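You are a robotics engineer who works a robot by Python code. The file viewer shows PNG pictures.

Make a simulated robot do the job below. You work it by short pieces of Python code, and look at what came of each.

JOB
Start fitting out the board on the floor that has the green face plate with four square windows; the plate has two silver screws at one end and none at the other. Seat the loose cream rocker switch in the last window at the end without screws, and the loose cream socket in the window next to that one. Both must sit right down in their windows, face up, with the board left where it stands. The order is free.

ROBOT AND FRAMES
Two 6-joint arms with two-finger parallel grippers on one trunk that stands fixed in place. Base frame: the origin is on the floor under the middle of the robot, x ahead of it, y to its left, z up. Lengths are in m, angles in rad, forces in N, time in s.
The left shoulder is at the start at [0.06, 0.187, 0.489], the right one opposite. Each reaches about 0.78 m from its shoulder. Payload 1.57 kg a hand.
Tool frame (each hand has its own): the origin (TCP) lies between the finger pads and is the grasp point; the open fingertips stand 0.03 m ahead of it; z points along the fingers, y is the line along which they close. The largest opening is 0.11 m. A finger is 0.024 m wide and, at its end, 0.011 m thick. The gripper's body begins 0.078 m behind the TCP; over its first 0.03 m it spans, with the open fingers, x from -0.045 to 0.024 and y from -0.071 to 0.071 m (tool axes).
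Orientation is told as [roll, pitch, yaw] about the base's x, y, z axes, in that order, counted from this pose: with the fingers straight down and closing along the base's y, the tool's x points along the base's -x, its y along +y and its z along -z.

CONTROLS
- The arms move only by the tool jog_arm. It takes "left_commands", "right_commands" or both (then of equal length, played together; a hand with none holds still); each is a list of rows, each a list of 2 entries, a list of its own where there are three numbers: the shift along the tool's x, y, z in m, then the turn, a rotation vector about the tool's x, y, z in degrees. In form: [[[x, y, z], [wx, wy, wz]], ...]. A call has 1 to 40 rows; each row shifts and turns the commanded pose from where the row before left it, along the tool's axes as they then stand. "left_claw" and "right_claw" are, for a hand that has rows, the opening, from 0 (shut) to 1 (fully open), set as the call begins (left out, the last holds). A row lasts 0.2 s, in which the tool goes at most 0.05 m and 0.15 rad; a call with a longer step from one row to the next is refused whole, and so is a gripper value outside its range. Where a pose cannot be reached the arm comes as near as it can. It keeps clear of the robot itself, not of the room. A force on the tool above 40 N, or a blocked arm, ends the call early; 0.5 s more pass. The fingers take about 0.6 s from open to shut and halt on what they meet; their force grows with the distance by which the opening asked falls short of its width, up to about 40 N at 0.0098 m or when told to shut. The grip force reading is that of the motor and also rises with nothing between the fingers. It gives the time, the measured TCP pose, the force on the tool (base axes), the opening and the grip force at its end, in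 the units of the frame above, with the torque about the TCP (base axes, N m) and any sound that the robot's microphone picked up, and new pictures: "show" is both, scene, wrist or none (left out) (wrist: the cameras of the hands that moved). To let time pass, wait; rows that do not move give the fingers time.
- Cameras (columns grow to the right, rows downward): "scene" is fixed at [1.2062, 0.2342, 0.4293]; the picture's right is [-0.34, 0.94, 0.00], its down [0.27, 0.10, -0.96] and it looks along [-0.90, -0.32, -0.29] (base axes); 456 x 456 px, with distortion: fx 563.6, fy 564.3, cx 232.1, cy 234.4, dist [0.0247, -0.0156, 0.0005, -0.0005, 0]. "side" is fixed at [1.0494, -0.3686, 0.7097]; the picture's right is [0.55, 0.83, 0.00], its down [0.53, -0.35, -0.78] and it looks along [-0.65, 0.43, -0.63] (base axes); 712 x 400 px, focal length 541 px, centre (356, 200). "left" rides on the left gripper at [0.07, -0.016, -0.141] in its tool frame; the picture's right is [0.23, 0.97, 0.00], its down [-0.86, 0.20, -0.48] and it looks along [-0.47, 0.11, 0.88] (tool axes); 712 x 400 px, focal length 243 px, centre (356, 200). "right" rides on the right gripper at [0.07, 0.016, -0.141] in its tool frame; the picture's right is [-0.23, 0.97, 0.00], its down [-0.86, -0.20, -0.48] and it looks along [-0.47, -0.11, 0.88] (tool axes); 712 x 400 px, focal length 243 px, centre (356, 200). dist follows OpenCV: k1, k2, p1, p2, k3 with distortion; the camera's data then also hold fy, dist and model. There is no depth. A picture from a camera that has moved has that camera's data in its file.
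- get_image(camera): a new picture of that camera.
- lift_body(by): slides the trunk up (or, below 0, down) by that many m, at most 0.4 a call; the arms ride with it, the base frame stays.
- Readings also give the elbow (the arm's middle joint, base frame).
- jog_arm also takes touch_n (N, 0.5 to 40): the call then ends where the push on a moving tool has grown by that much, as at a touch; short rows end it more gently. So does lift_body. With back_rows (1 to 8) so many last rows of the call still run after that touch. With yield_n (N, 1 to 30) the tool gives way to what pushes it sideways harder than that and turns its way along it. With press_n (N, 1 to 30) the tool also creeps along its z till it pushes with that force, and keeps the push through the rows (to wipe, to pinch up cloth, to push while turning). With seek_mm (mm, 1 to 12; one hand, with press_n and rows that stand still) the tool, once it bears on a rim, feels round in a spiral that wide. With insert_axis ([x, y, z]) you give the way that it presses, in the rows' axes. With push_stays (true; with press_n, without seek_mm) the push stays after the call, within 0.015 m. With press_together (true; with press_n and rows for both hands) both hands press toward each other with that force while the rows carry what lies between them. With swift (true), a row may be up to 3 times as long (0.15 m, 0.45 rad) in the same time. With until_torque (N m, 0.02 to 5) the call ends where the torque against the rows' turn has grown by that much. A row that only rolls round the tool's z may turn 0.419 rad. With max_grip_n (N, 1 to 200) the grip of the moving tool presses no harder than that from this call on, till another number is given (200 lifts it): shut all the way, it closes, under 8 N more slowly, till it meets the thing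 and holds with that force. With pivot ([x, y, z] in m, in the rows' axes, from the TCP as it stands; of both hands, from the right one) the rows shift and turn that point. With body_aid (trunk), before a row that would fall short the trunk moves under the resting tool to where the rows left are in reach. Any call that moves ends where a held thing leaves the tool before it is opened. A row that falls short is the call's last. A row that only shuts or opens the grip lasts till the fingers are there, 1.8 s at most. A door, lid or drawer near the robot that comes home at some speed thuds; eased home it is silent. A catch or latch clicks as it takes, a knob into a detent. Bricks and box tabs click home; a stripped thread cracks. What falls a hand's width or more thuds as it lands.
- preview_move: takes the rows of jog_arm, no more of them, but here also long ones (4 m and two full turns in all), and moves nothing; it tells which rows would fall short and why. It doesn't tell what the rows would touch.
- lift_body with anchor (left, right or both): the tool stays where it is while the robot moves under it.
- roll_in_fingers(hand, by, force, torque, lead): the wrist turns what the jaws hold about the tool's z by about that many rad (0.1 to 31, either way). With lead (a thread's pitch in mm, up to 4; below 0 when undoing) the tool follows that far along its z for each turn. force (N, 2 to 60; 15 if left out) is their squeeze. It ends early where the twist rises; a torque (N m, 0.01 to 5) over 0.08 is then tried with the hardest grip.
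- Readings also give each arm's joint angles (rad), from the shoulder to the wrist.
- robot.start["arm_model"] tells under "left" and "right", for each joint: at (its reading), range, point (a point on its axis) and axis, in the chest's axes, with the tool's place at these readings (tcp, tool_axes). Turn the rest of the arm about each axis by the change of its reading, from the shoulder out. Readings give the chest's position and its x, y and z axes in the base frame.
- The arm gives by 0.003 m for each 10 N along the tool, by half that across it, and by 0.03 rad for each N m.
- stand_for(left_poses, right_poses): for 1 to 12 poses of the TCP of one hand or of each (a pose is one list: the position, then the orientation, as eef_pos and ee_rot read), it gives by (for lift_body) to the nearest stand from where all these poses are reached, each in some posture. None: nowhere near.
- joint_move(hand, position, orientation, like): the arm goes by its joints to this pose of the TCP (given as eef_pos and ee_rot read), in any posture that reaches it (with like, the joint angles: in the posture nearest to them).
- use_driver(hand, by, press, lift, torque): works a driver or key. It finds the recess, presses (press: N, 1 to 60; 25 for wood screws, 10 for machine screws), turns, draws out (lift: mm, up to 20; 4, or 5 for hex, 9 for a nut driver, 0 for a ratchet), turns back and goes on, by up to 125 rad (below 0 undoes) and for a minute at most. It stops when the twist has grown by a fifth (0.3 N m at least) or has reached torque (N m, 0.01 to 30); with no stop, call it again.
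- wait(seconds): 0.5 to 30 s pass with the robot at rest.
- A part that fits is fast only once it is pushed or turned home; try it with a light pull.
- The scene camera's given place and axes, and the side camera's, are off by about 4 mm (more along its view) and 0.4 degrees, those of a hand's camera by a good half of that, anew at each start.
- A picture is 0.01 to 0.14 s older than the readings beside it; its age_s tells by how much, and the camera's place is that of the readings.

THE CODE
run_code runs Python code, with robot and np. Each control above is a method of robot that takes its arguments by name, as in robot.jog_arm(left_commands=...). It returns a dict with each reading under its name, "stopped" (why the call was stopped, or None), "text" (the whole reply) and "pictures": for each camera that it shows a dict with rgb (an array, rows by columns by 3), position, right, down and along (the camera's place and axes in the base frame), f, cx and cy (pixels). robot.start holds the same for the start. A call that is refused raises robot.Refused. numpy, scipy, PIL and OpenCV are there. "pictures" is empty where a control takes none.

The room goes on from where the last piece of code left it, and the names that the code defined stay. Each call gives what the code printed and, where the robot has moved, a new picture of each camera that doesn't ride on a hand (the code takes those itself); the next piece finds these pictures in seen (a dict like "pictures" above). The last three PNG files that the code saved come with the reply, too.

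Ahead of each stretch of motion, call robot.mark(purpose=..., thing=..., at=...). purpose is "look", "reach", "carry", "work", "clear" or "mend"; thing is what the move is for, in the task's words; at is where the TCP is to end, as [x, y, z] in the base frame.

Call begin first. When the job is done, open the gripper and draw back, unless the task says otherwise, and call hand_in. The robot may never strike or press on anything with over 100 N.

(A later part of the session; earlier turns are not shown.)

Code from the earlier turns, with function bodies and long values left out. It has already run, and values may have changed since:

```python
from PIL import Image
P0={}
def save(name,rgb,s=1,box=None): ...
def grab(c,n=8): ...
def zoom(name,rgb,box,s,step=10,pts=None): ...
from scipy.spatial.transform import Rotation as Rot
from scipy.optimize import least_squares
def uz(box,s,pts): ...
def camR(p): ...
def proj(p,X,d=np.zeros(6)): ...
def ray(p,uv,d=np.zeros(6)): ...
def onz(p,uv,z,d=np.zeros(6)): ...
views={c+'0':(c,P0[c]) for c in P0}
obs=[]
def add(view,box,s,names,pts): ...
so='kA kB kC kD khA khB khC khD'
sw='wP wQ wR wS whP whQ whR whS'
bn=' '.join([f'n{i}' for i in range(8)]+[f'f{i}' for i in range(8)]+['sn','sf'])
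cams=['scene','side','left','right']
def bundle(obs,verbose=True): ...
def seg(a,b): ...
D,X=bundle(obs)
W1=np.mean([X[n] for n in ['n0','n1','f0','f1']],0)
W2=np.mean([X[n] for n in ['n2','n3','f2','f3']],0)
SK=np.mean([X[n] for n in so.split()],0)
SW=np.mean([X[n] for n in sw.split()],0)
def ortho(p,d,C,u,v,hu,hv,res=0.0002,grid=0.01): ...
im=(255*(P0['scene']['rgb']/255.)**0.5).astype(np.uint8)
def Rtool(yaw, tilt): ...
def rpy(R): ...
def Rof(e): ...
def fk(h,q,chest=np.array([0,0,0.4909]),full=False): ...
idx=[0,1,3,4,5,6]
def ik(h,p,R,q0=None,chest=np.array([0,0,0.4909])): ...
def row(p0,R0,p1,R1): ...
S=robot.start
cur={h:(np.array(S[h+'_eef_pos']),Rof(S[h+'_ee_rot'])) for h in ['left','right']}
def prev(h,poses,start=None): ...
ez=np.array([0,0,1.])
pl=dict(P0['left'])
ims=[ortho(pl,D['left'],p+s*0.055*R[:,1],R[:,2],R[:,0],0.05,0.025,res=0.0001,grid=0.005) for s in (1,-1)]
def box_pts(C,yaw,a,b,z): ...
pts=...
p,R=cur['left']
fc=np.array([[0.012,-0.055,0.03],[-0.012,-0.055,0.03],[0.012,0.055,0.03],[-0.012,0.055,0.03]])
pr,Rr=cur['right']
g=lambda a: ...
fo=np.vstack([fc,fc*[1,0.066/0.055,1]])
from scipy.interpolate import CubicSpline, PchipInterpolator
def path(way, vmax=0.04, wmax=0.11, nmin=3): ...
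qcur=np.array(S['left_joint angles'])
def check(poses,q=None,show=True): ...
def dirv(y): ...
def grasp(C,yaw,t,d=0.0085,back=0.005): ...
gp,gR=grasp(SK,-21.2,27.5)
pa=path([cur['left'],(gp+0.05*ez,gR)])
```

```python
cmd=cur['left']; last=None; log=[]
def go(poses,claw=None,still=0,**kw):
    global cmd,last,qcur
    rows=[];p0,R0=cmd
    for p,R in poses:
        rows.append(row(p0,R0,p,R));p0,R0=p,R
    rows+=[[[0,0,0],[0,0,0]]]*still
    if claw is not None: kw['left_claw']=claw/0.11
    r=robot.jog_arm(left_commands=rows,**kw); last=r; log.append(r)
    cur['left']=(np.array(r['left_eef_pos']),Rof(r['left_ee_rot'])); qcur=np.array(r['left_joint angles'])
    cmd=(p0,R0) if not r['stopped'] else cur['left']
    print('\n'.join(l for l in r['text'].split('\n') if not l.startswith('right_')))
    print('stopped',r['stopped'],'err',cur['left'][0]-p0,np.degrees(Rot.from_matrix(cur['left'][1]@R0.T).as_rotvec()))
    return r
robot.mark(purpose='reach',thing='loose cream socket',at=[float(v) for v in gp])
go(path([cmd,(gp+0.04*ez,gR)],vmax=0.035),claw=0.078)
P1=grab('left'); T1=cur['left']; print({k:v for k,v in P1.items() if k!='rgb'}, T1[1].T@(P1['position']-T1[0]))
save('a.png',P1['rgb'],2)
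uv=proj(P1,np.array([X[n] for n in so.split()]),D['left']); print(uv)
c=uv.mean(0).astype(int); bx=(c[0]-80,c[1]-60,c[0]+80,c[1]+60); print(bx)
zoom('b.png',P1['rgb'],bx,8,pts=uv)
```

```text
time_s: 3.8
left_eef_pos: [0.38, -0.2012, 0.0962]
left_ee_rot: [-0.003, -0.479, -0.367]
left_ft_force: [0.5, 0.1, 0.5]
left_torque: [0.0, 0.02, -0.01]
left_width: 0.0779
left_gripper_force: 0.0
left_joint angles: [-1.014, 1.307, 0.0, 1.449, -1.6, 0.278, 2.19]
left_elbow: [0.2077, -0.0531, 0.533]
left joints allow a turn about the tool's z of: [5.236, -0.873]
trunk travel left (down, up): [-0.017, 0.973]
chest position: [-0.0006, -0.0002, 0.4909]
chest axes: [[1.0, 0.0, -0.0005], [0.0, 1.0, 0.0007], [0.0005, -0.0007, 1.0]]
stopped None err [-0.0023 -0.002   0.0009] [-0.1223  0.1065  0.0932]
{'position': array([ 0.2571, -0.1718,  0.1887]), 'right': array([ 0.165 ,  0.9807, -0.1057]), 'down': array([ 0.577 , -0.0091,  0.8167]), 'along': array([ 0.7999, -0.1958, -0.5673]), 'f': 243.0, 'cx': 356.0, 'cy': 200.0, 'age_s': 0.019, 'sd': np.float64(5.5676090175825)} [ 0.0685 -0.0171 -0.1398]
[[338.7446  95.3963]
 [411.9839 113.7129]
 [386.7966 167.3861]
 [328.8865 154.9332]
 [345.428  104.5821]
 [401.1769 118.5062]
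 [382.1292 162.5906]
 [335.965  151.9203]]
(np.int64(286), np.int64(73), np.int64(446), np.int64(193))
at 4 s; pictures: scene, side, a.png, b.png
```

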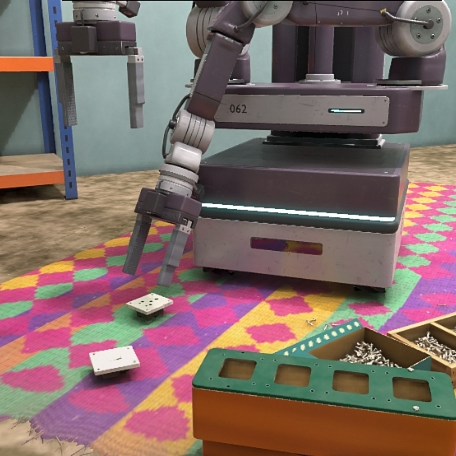

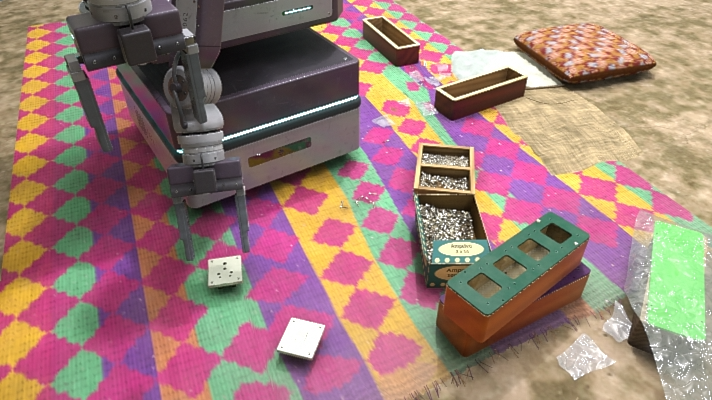

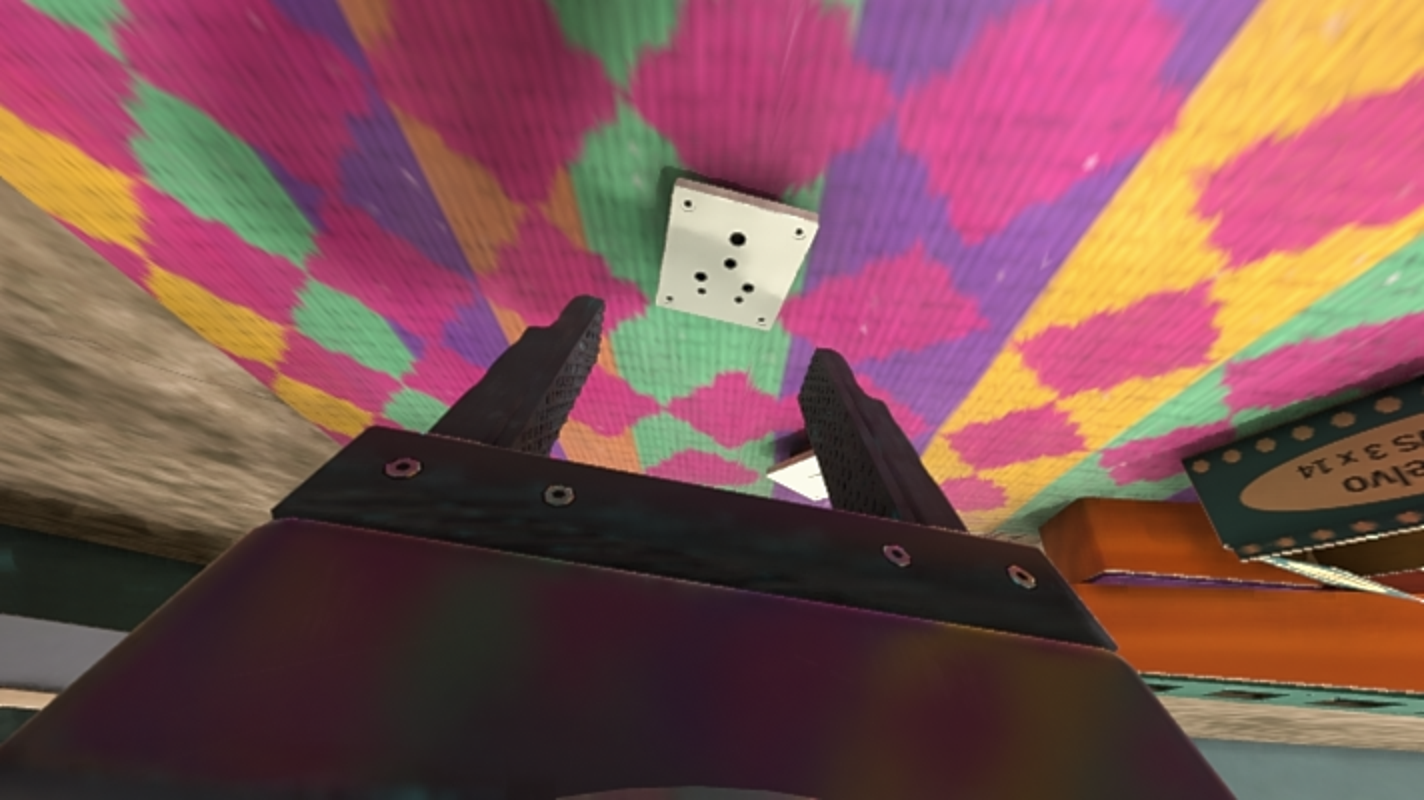

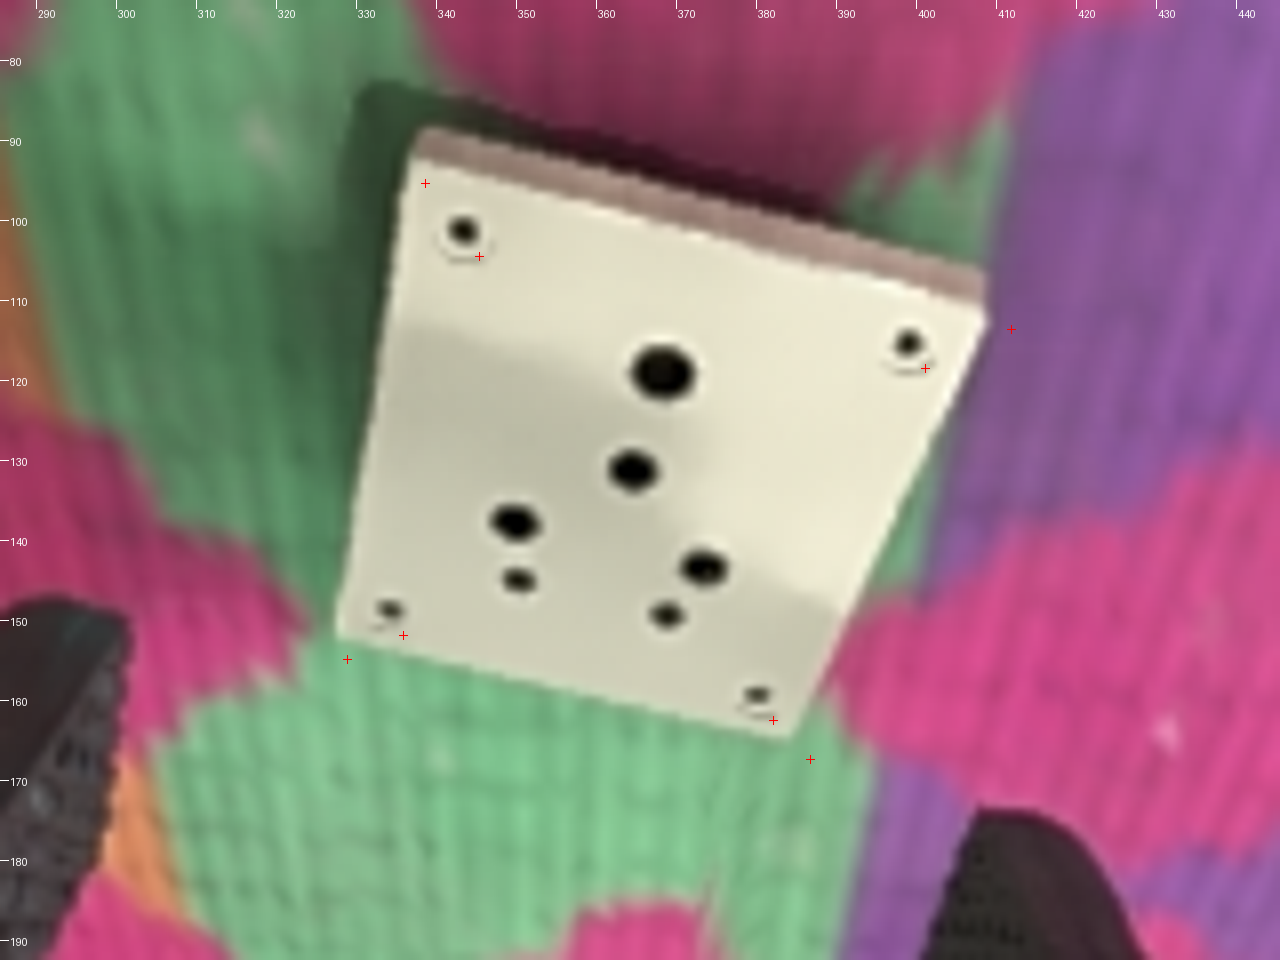

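```python
views['left1']=('left',P1)
add('left1',(286,73),8,so,[(409,156),(994,307),(790,741),(332,636),(463,230),(908,343),(757,694),(390,609)])
RcL=camR(dict(right=[0.2278,0.9737,0],down=[-0.8558,0.2001,-0.4771],along=[-0.4646,0.1087,0.8788])); pcL=np.array([0.07,-0.0163,-0.141])
RcR=camR(dict(right=[-0.2278,0.9737,0],down=[-0.8558,-0.2001,-0.4771],along=[-0.4646,-0.1087,0.8788])); pcR=np.array([0.07,0.0163,-0.141])
def tcp(p,h='left'):
    Rc,pc=(RcL,pcL) if h=='left' else (RcR,pcR)
    R=camR(p)@Rc.T; return p['position']-R@pc,R
print(tcp(P0['left'])[0],rpy(tcp(P0['left'])[1]),tcp(P1)[0],rpy(tcp(P1)[1]),cmd[0],rpy(cmd[1]))
S1={c:grab(c,3) for c in ['scene','side']}
p,R=tcp(P1)
def fpts(w,c=0.03): return np.array([[sx*0.012,sy*(w/2+o),c] for sx in (1,-1) for sy in (1,-1) for o in (0,0.011)])
zoom('a.png',g(S1['scene']['rgb']),(110,240,190,325),11,pts=proj(S1['scene'],p+fpts(0.078)@R.T,D['scene']))
zoom('b.png',g(S1['side']['rgb']),(170,215,265,295),11,pts=proj(S1['side'],p+fpts(0.078)@R.T,D['side']))
zoom('c.png',g(P1['rgb']),(270,135,440,215),8,pts=proj(P1,p+fpts(0.078)@R.T))
```

```text
[0.3888 0.1203 0.3627] [ 0.0002  0.0005 -0.0007] [ 0.3813 -0.2028  0.0956] [-0.0013 -0.4773 -0.371 ] [ 0.3823 -0.1992  0.0953] [ 0.   -0.48 -0.37]
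at 4 s; pictures: a.png, b.png, c.png
```

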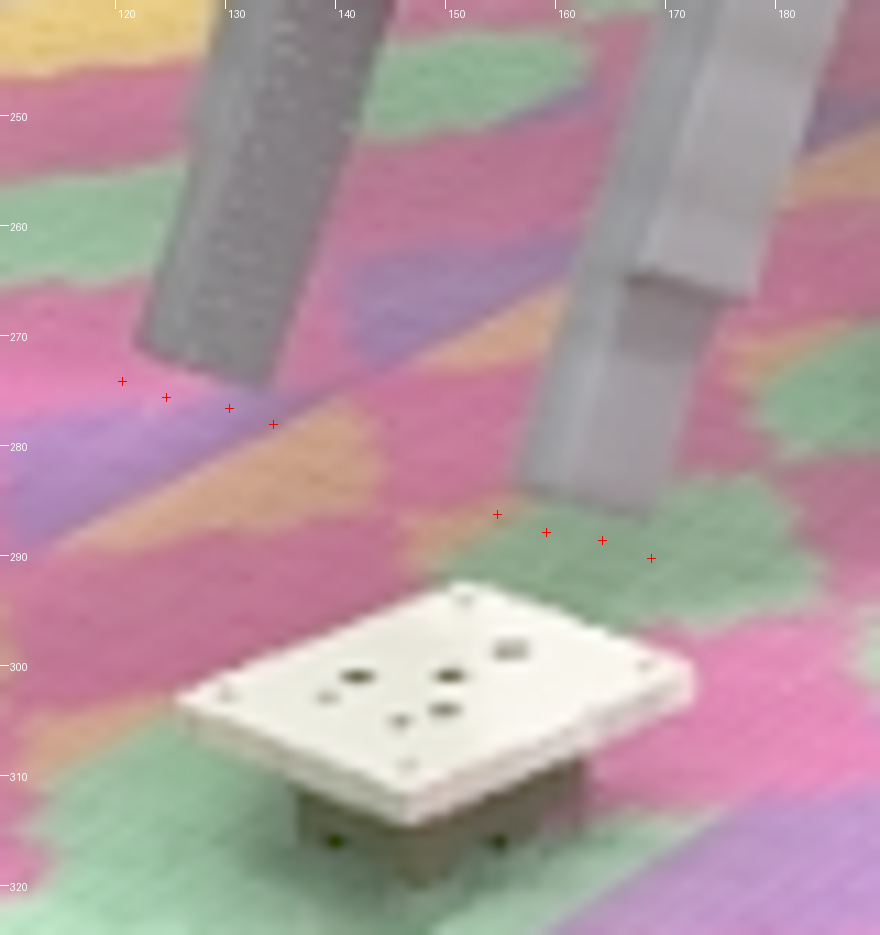

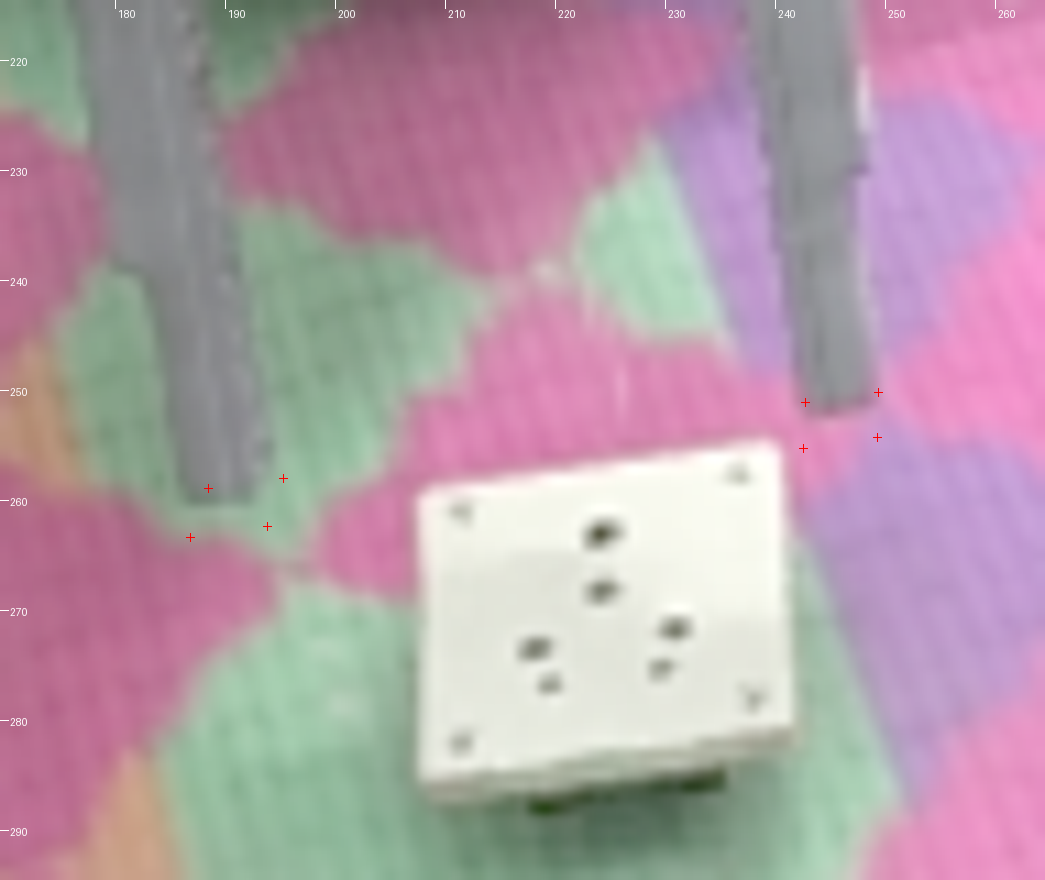

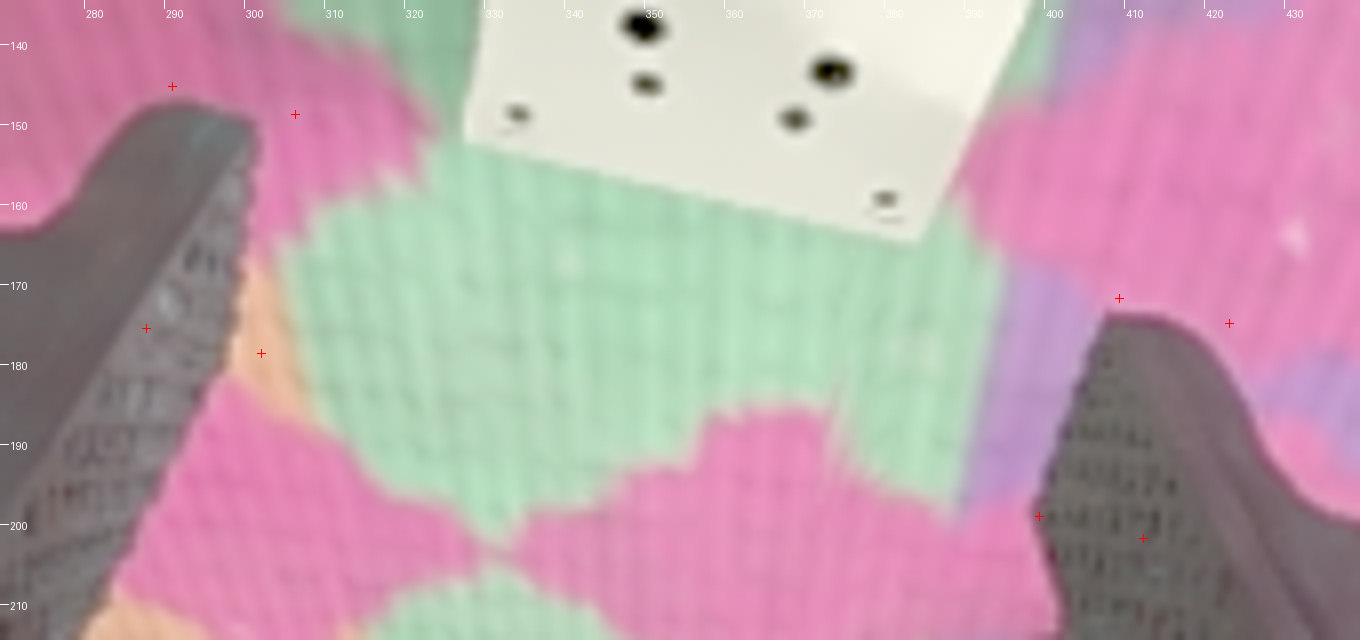

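```python
fobs=[]
def addf(view,T,w,box,s,keys,pts):
    for k,q in zip(keys,uz(box,s,pts)): fobs.append((view,T,w,k,np.array(q)))
TL0=tcp(P0['left']);TR0=tcp(P0['right'],'right');TL1=tcp(P1)
k4=[(1,-1,0),(-1,-1,0),(1,1,0),(-1,1,0)]
addf('left0',TL0,0.11,(200,130),4,k4,[(319,63),(311,175),(914,195),(875,293)])
addf('right0',TR0,0.11,(240,130),5,k4,[(207,244),(261,367),(950,80),(960,220)])
addf('left1',TL1,0.078,(270,135),8,k4,[(260,122),(233,362),(1106,310),(1032,512)])
addf('scene0',TL1,0.078,(110,240),11,[(-1,-1,1),(1,-1,0),(-1,1,0),(1,1,1)],[(132,347),(270,391),(511,486),(655,520)])
addf('side0',TL1,0.078,(170,215),11,[(-1,-1,1),(-1,-1,0),(-1,1,0),(-1,1,1)],[(182,508),(256,502),(800,420),(877,408)])
addf('scene0',TR0,0.11,(40,90),4,[(-1,1,0),(1,1,1),(1,-1,0)],[(362,151),(413,147),(148,139)])
addf('scene0',TL0,0.11,(40,90),4,[(-1,-1,1),(-1,1,0),(1,1,1)],[(1025,171),(1374,179),(1412,173)])
def bundle(obs,verbose=True):
    names=sorted({n for _,n,_ in obs})
    names=[n for n in names if sum(1 for o in obs if o[1]==n)>1]
    ob=[o for o in obs if o[1] in names]
    X0=[]
    for n in names:
        A=np.zeros((3,3));b=np.zeros(3)
        for v,m,q in ob:
            if m==n:
                o,d=ray(views[v][1],q); d=d[0]/np.linalg.norm(d); M=np.eye(3)-np.outer(d,d);A+=M;b+=M@o
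        X0.append(np.linalg.solve(A,b))
    sig=np.array([[.003,.003,.005,.005,.005,.005]]*2+[[.0016,.0016,.0028,.003,.003,.003]]*2)
    byv={v:([names.index(o[1]) for o in ob if o[0]==v],np.array([o[2] for o in ob if o[0]==v])) for v in sorted({o[0] for o in ob})}
    F0=np.array([0.0115,0,0.028,0.010]);Fs=np.array([.001,.0007,.002,.001])
    def res(x,det=False):
        D=x[:24].reshape(4,6); F=x[24:28]; X=x[28:].reshape(-1,3)
        r={'D':(D/sig).ravel(),'F':(F-F0)/Fs}
        for v,(ix,q) in byv.items():
            c,p=views[v]; r[v]=((proj(p,X[ix],D[cams.index(c)])-q)/0.35).ravel()
        rr=[]
        for v,T,w,k,q in fobs:
            c,p=views[v]; pt=T[0]+T[1]@np.array([k[0]*F[0],k[1]*(w/2+F[1]+k[2]*F[3]),F[2]])
            rr.append((proj(p,pt,D[cams.index(c)])[0]-q)/0.5)
        r['fing']=np.ravel(rr)
        return r if det else np.concatenate(list(r.values()))
    s=least_squares(res,np.r_[np.zeros(24),F0,np.ravel(X0)],x_scale=0.001)
    D=dict(zip(cams,s.x[:24].reshape(4,6))); X=dict(zip(names,s.x[28:].reshape(-1,3)))
    if verbose:
        print({k:round(float(np.sqrt(np.mean(v**2))),2) for k,v in res(s.x,True).items()},'F',s.x[24:28])
        for c in D: print(c,D[c].round(4))
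    return D,X
D,X=bundle(obs)
def centres():
    global W1,W2,SK,SW
    W1=np.mean([X[n] for n in ['n0','n1','f0','f1']],0);W2=np.mean([X[n] for n in ['n2','n3','f2','f3']],0)
    SK=np.mean([X[n] for n in so.split()],0);SW=np.mean([X[n] for n in sw.split()],0)
    print(W1,W2,SK,SW)
centres()
for a,b in [('kA','kB'),('kD','kC'),('kA','kD'),('kB','kC'),('wS','wP'),('wR','wQ'),('wP','wQ'),('wS','wR'),('khA','khB'),('khA','khD'),('n0','n7'),('f0','f7')]: seg(a,b)
```

```text
{'D': 0.72, 'F': 0.66, 'left0': 0.48, 'left1': 0.43, 'right0': 0.51, 'scene0': 0.36, 'side0': 0.4, 'fing': 0.91} F [0.0111 0.0008 0.0283 0.0105]
scene [ 0.0008 -0.0024 -0.0019 -0.0022  0.0081  0.0081]
side [-0.0013  0.0018  0.0028 -0.0011  0.0002 -0.0039]
left [ 0.002  -0.0002 -0.0003 -0.0027 -0.0006  0.0021]
right [-0.0004  0.0006 -0.0006  0.0025  0.0002 -0.0024]
[0.715  0.0699 0.1277] [0.709  0.1269 0.1278] [ 0.3894 -0.2023  0.0279] [ 0.5833 -0.1601  0.0286]
kA kB 0.0555 68.6
kD kC 0.0557 68.6
kA kD 0.0621 -21.6
kB kC 0.0621 -21.3
wS wP 0.0619 131.5
wR wQ 0.0618 131.1
wP wQ 0.0564 40.2
wS wR 0.056 40.3
khA khB 0.0433 68.3
khA khD 0.05 -21.7
n0 n7 0.2162 96.2
f0 f7 0.2163 96.1
at 4 s; pictures: none, as the robot has not moved
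```

```python
def grasp(C,yaw,t,d=0.0085,back=0.005):
    R=Rtool(yaw,t); corner=C-back*dirv(yaw)-d*ez
    return corner-0.0112*R[:,0]-0.0285*R[:,2],R
gp,gR=grasp(SK,-21.5,27.5)
cmd=tcp(P1)
pa=path([cmd,(gp,gR)],vmax=0.015)
t=prev('left',pa,cmd); print(gp,t)
if t.startswith('every'):
    robot.mark(purpose='reach',thing='loose cream socket',at=[float(v) for v in gp])
    go(pa,still=1)
    P2=grab('left'); T2=tcp(P2); print(T2[0]-gp,np.degrees(rpy(T2[1])))
    uv=proj(P2,np.array([X[n] for n in so.split()]),D['left'])
    zoom('b.png',g(P2['rgb']),(275,115,435,225),8,pts=uv)
    S2={c:grab(c,3) for c in ['scene','side']}
    zoom('a.png',g(S2['scene']['rgb']),(110,260,190,335),11)
    zoom('c.png',g(S2['side']['rgb']),(180,230,275,300),11)
```

```text
[ 0.3818 -0.1993  0.0498] every row is in reach
time_s: 5.6
left_eef_pos: [0.3824, -0.1978, 0.0581]
left_ee_rot: [0.025, -0.496, -0.394]
left_ft_force: [0.3, -5.0, 23.9]
left_torque: [0.75, -0.46, -0.09]
left_width: 0.0775
left_gripper_force: 0.1
left_joint angles: [-1.016, 1.438, 0.0, 1.347, -1.717, 0.304, 2.29]
left_elbow: [0.2129, -0.0571, 0.4945]
left joints allow a turn about the tool's z of: [5.411, -0.698]
trunk travel left (down, up): [-0.017, 0.973]
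chest position: [0.0002, -0.0007, 0.4891]
chest axes: [[1.0, -0.0002, 0.001], [0.0002, 1.0, 0.0], [-0.001, 0.0, 1.0]]
stopped None err [0.0006 0.0015 0.0083] [ 0.8281 -1.3263 -0.4029]
[0.0018 0.0009 0.0079] [  1.4489 -28.598  -22.7541]
at 6 s; pictures: scene, side, b.png, a.png, c.png
```

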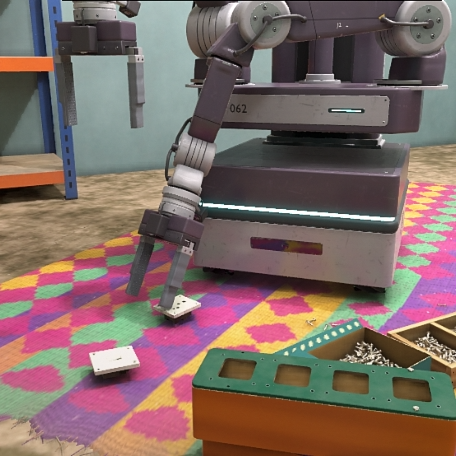

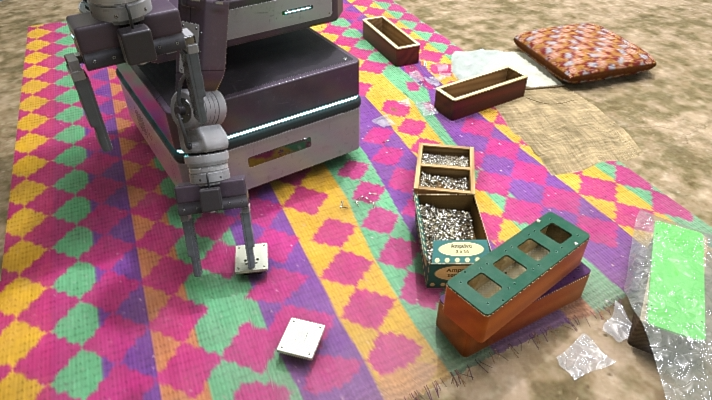

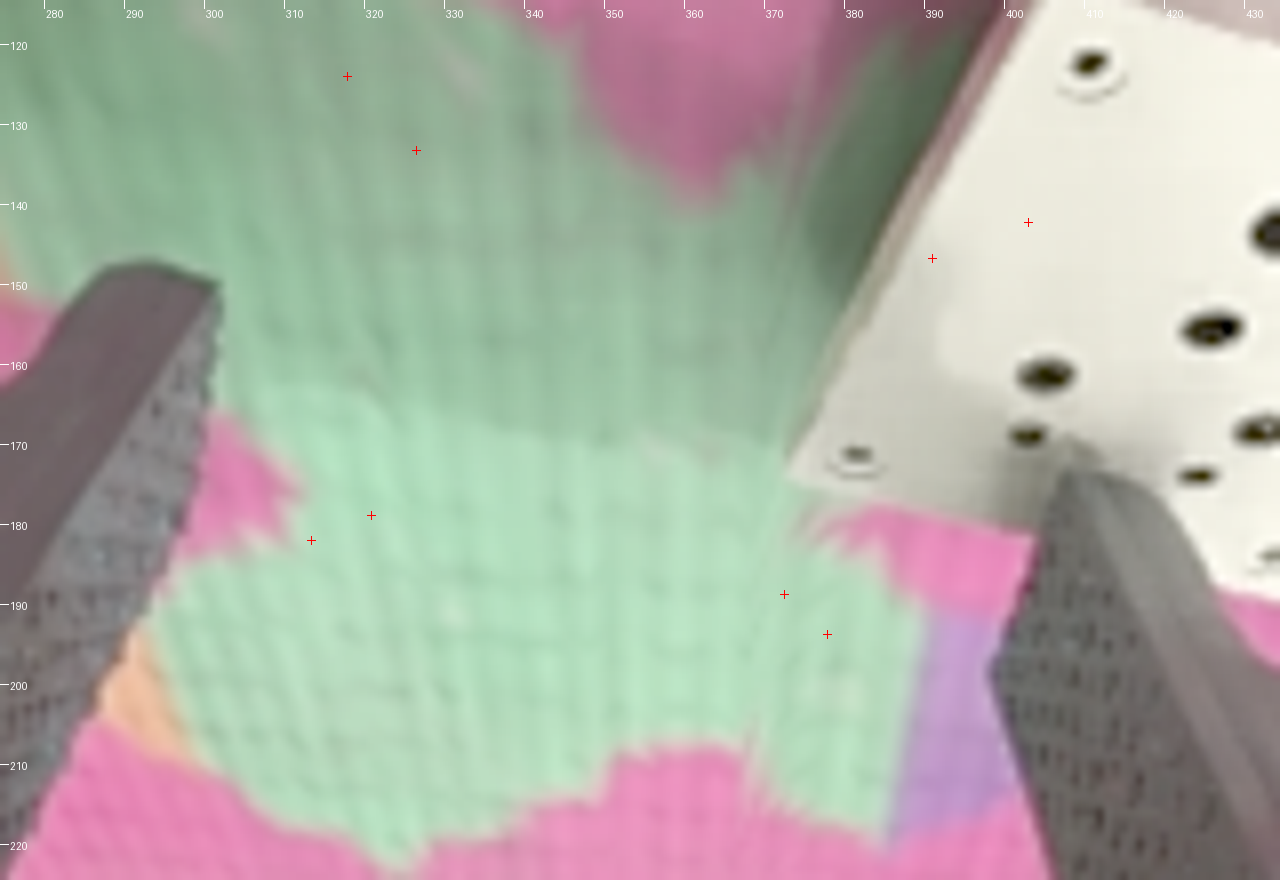

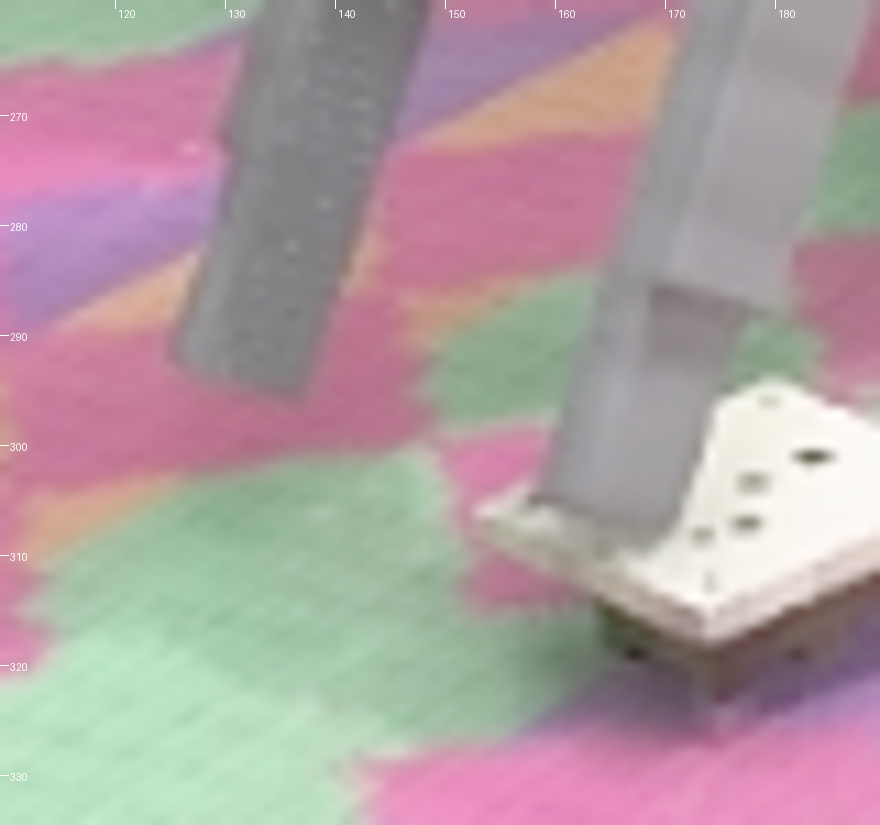

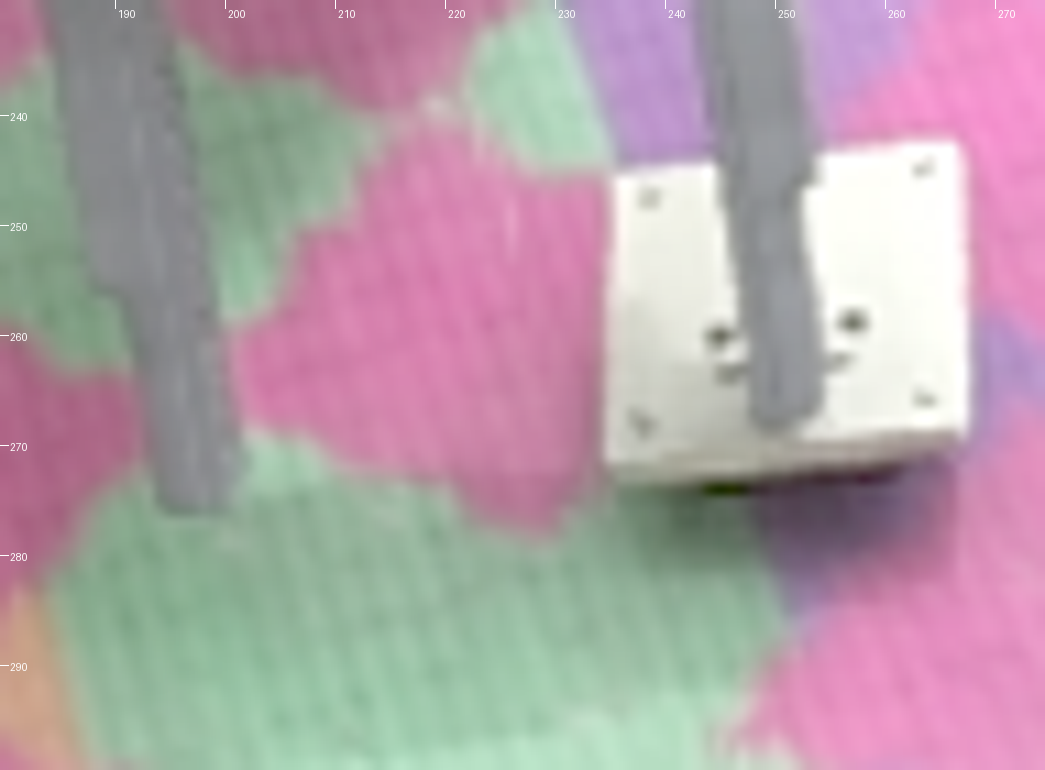

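```python
up=gp+0.04*ez
robot.mark(purpose='mend',thing='loose cream socket',at=[float(v) for v in up])
go([(gp+h*ez,gR) for h in [0.004,0.008,0.011,0.014,0.018,0.025,0.034,0.04]],still=1)
P3=grab('left'); T3=tcp(P3); print(T3[0]-up,np.degrees(rpy(T3[1])))
S3={c:grab(c,3) for c in ['scene','side']}
save('a.png',P3['rgb'],2)
zoom('b.png',S3['scene']['rgb'],(140,270,220,335),11)
zoom('c.png',S3['side']['rgb'],(210,220,290,290),11)
```

```text
time_s: 7.5
left_eef_pos: [0.3821, -0.1961, 0.089]
left_ee_rot: [-0.002, -0.481, -0.378]
left_ft_force: [0.3, -1.0, 0.6]
left_torque: [0.0, -0.01, -0.03]
left_width: 0.0778
left_gripper_force: 0.0
left_joint angles: [-1.004, 1.323, 0.0, 1.457, -1.712, 0.276, 2.286]
left_elbow: [0.2117, -0.0543, 0.5276]
left joints allow a turn about the tool's z of: [5.236, -0.698]
trunk travel left (down, up): [-0.017, 0.973]
chest position: [0.0008, -0.0006, 0.4907]
chest axes: [[1.0, 0.0, -0.0005], [0.0, 1.0, 0.0007], [0.0005, -0.0007, 1.0]]
stopped None err [ 0.0003  0.0032 -0.0008] [-0.1163 -0.0177 -0.2108]
[ 0.0018  0.0037 -0.0007] [  0.1309 -27.5397 -21.7744]
at 8 s; pictures: scene, side, a.png, b.png, c.png
```

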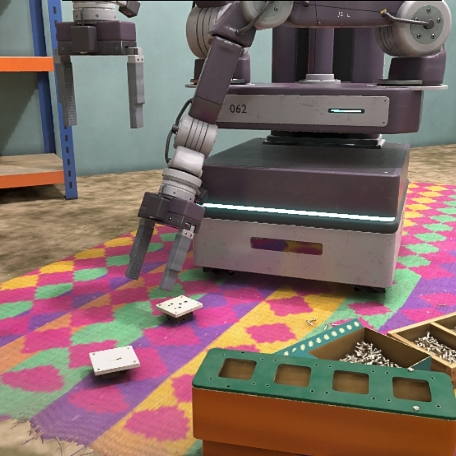

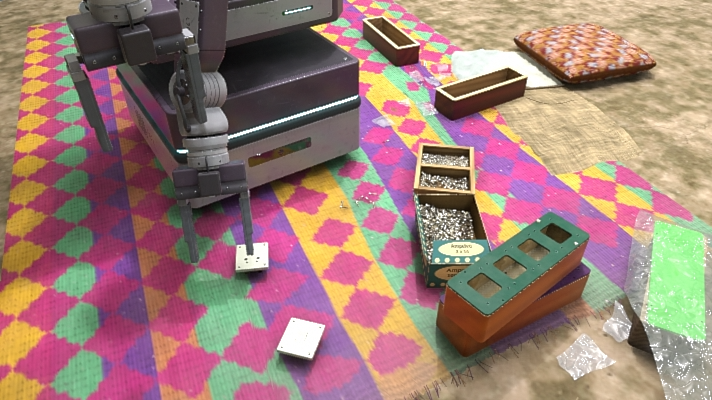

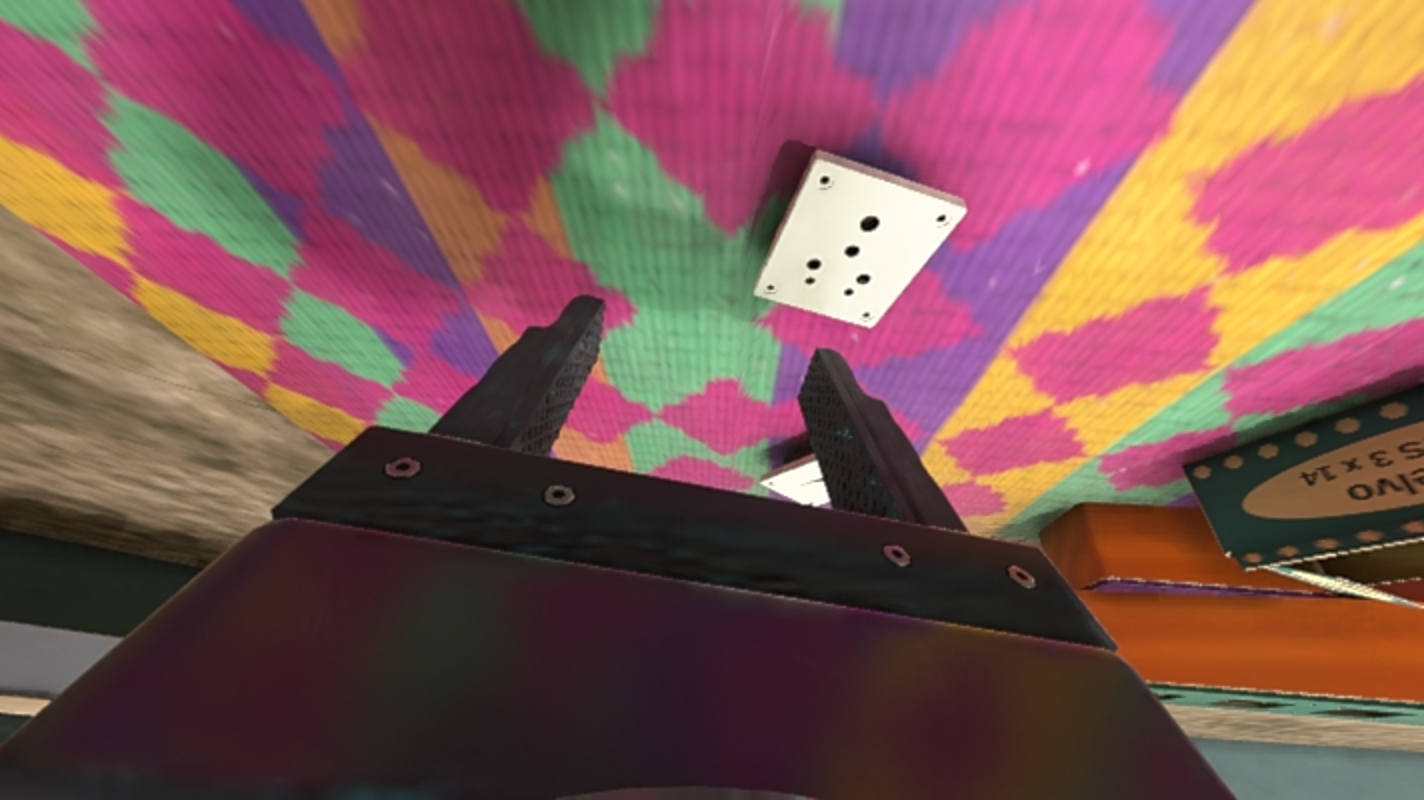

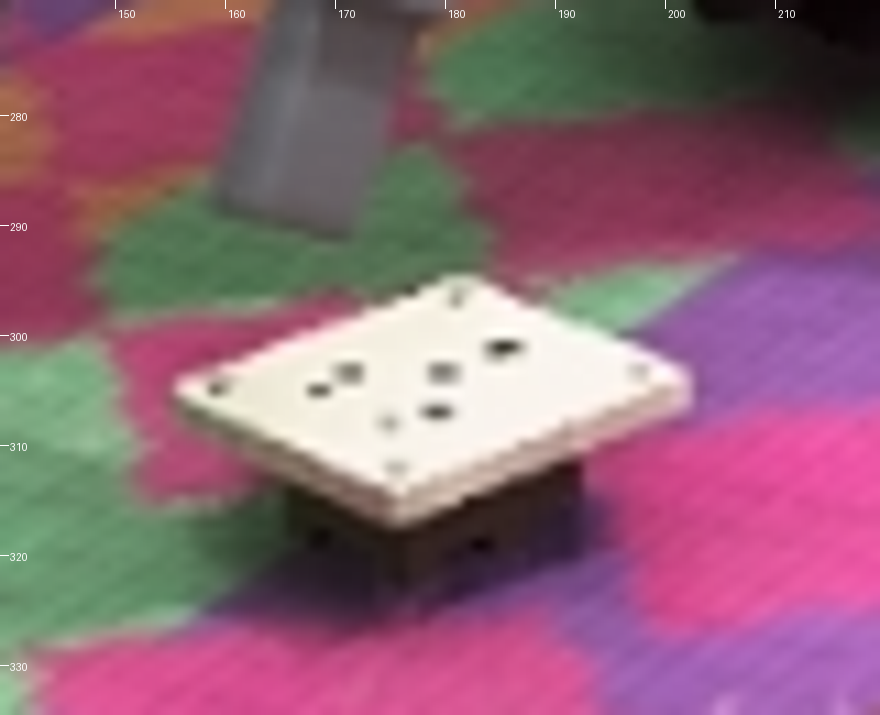

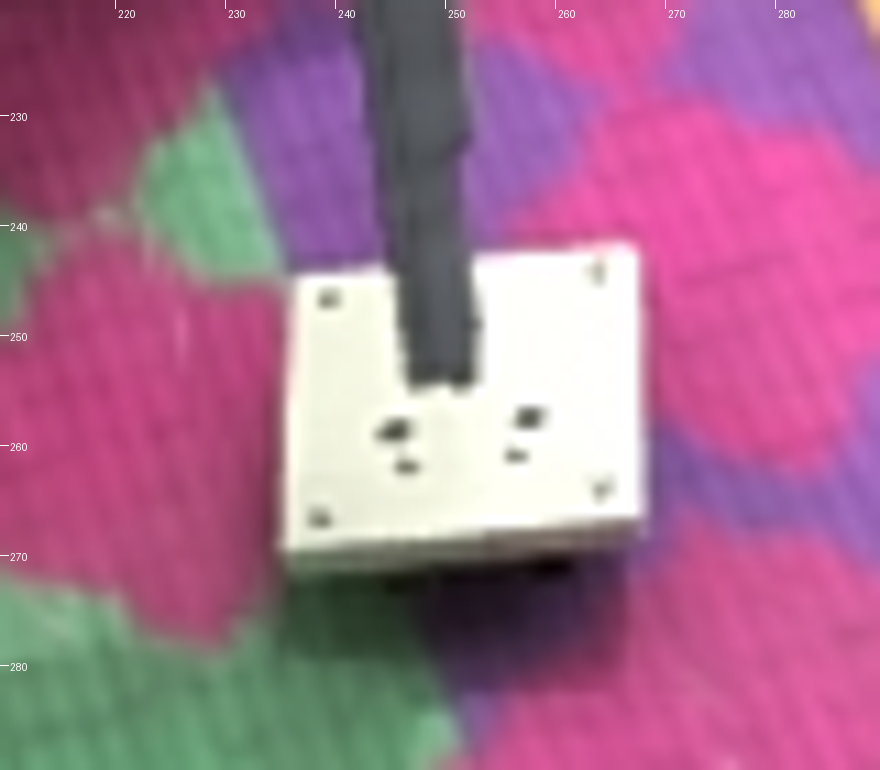

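```python
def blob(p,uv,r=3):
    G=p['rgb'].astype(float).mean(2); x,y=uv
    for it in range(3):
        xi,yi=int(round(x)),int(round(y)); W=G[yi-r:yi+r+1,xi-r:xi+r+1]
        w=np.clip(0.65*np.percentile(W,80)+0.35*W.min()-W,0,None); yy,xx=np.mgrid[yi-r:yi+r+1,xi-r:xi+r+1]
        x,y=(w*xx).sum()/w.sum(),(w*yy).sum()/w.sum()
    return np.array([x,y])
views['left3']=('left',P3)
so2='jA jB jC jD jhA jhB jhC jhD'
add('left3',(0,0),2,'jA jB jC jD',[(817,158),(968,209),(872,329),(754,294)])
for n,q in zip(so2.split()[4:],uz((0,0),2,[(824,180),(941,218),(866,315),(771,288)])): obs.append(('left3',n,blob(P3,q,2)))
add('scene0',(140,270),11,so2,[(462,273),(693,369),(396,493),(171,384),(457,296),(640,372),(396,467),(219,387)])
add('side0',(210,220),11,so2,[(293,276),(636,244),(645,515),(281,551),(329,299),(597,271),(602,488),(319,517)])
D,X=bundle(obs); centres()
SK2=np.mean([X[n] for n in so2.split()],0); print(SK2)
for a,b in [('jA','jB'),('jD','jC'),('jA','jD'),('jB','jC'),('jhA','jhB'),('jhA','jhD'),('jhB','jhC')]: seg(a,b)
zoom('a.png',S3['side']['rgb'],(270,200,600,370),4,pts=proj(S3['side'],np.array([X[n] for n in (bn+' '+sw).split()]),D['side']))
cmd=T3
for t in [24,25,26,27,28]:
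    a,Ra=grasp(SK2,-23,t); print(t,prev('left',[(a+0.03*ez,Ra),(a,Ra)],cmd)[:120])
```

```text
{'D': 0.72, 'F': 0.59, 'left0': 0.53, 'left1': 0.67, 'left3': 0.53, 'right0': 0.53, 'scene0': 0.39, 'side0': 0.61, 'fing': 0.91} F [0.0111 0.0006 0.0283 0.0107]
scene [ 0.0005 -0.0015 -0.002  -0.0012  0.0085  0.0078]
side [-0.0027  0.0026  0.0029 -0.0002  0.0022 -0.0033]
left [ 0.0021 -0.0001  0.0007 -0.0016 -0.0015  0.0014]
right [-0.0006  0.0006 -0.0001  0.0028  0.0007 -0.0018]
[0.7151 0.0699 0.1274] [0.7092 0.1269 0.1277] [ 0.3895 -0.2023  0.028 ] [ 0.5833 -0.16    0.0285]
[ 0.3845 -0.1479  0.0288]
jA jB 0.0547 64.5
jD jC 0.0552 63.8
jA jD 0.0612 -25.1
jB jC 0.0619 -24.7
jhA jhB 0.0432 64.9
jhA jhD 0.0494 -25.4
jhB jhC 0.0496 -25.4
24 every row is in reach
25 every row is in reach
26 every row is in reach
27 left hand would fall short: row 2 (row 2: the arm would meet the robot's body; short by 0.016 m and 0.0 rad; another pos
28 left hand would fall short: row 1, 2 (row 1: the arm would meet the robot's body; short by 0.01 m and 0.0 rad; no clear
at 8 s; pictures: scene, side, a.png
```

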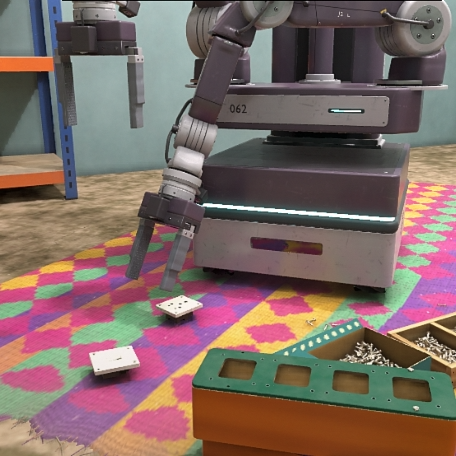

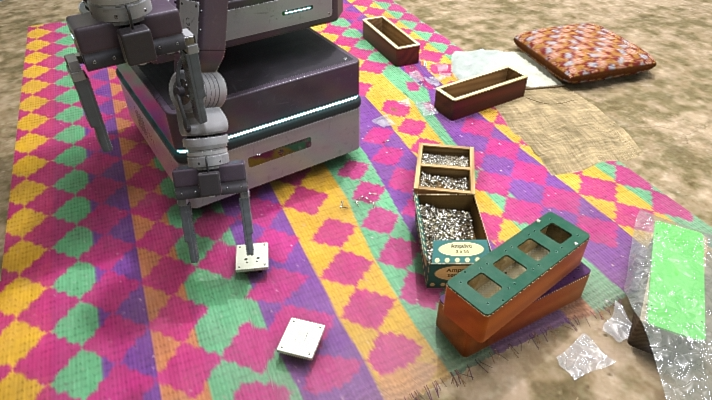

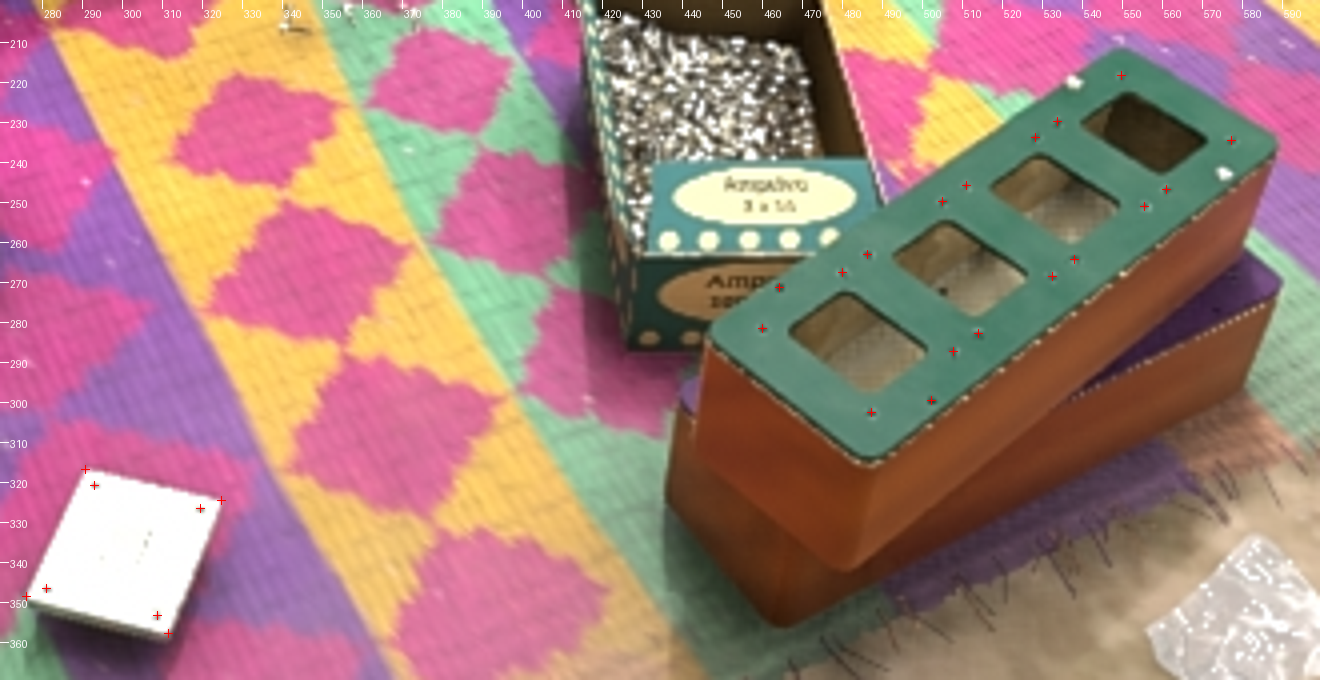

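```python
SK2[2]=0.0284
for t in [25,26,26.5,27,27.5]:
    a,Ra=grasp(SK2,-25.3,t); print(t,ik('left',a,Ra,qcur)[0][idx],prev('left',[(a+0.03*ez,Ra),(a,Ra)],cmd)[:120])
gp,gR=grasp(SK2,-25.3,26.5)
pa=path([cmd,(gp+0.03*ez-0.006*gR[:,1],gR),(gp+0.018*ez,gR)],vmax=0.015)
check(pa+[(gp,gR)]);print(prev('left',pa+[(gp,gR)],cmd))
for t in [28,29,30,31,32]:
    # part centre in tool
    c=gR.T@(SK2-gp); R=Rtool(6.1,t)
    print(t,[ik('left',W2+h*ez-R@c,R)[0][3].round(2) for h in (0.05,0.03,0.02,0.009)],prev('left',[(W2+h*ez-R@c,R) for h in (0.05,0.03,0.02,0.009)],cmd)[:120])
```

```text
25 [-0.9072  1.3768  1.5785 -2.39    0.2811  2.8375] every row is in reach
26 [-0.9127  1.3788  1.5928 -2.4345  0.3107  2.8881] every row is in reach
26.5 [-0.9154  1.3801  1.5996 -2.4532  0.3257  2.91  ] every row is in reach
27 [-0.9181  1.3815  1.6063 -2.47    0.3407  2.9299] every row is in reach
27.5 [-0.9209  1.383   1.6127 -2.4851  0.3558  2.9482] left hand would fall short: row 2 (row 2: the arm would meet the robot's body; short by 0.012 m and 0.0 rad; another pos
[ 0.382 -0.192  0.089] [-1.    1.31  1.48 -1.76  0.27  2.32] dq 0.05 0.0
[ 0.38  -0.184  0.089] [-0.99  1.3   1.53 -1.89  0.27  2.44] dq 0.13 0.0
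[ 0.377 -0.172  0.088] [-0.97  1.28  1.59 -2.09  0.28  2.61] dq 0.2 0.0
[ 0.375 -0.16   0.085] [-0.95  1.28  1.64 -2.26  0.29  2.75] dq 0.17 0.0
[ 0.375 -0.149  0.08 ] [-0.93  1.28  1.67 -2.39  0.31  2.86] dq 0.13 0.0
[ 0.377 -0.146  0.072] [-0.92  1.31  1.66 -2.43  0.32  2.89] dq 0.04 0.0
[ 0.378 -0.145  0.068] [-0.92  1.32  1.65 -2.44  0.32  2.89] dq 0.01 0.0
[ 0.378 -0.145  0.05 ] [-0.92  1.38  1.6  -2.45  0.33  2.91] dq 0.06 0.0
every row is in reach
28 [np.float64(0.45), np.float64(0.25), np.float64(0.25), np.float64(0.25)] every row is in reach
29 [np.float64(0.56), np.float64(0.47), np.float64(0.39), np.float64(0.25)] every row is in reach
30 [np.float64(0.64), np.float64(0.56), np.float64(0.51), np.float64(0.44)] every row is in reach
31 [np.float64(0.7), np.float64(0.64), np.float64(0.6), np.float64(0.54)] every row is in reach
32 [np.float64(0.75), np.float64(0.7), np.float64(0.66), np.float64(0.61)] every row is in reach
at 8 s; pictures: scene, side
```

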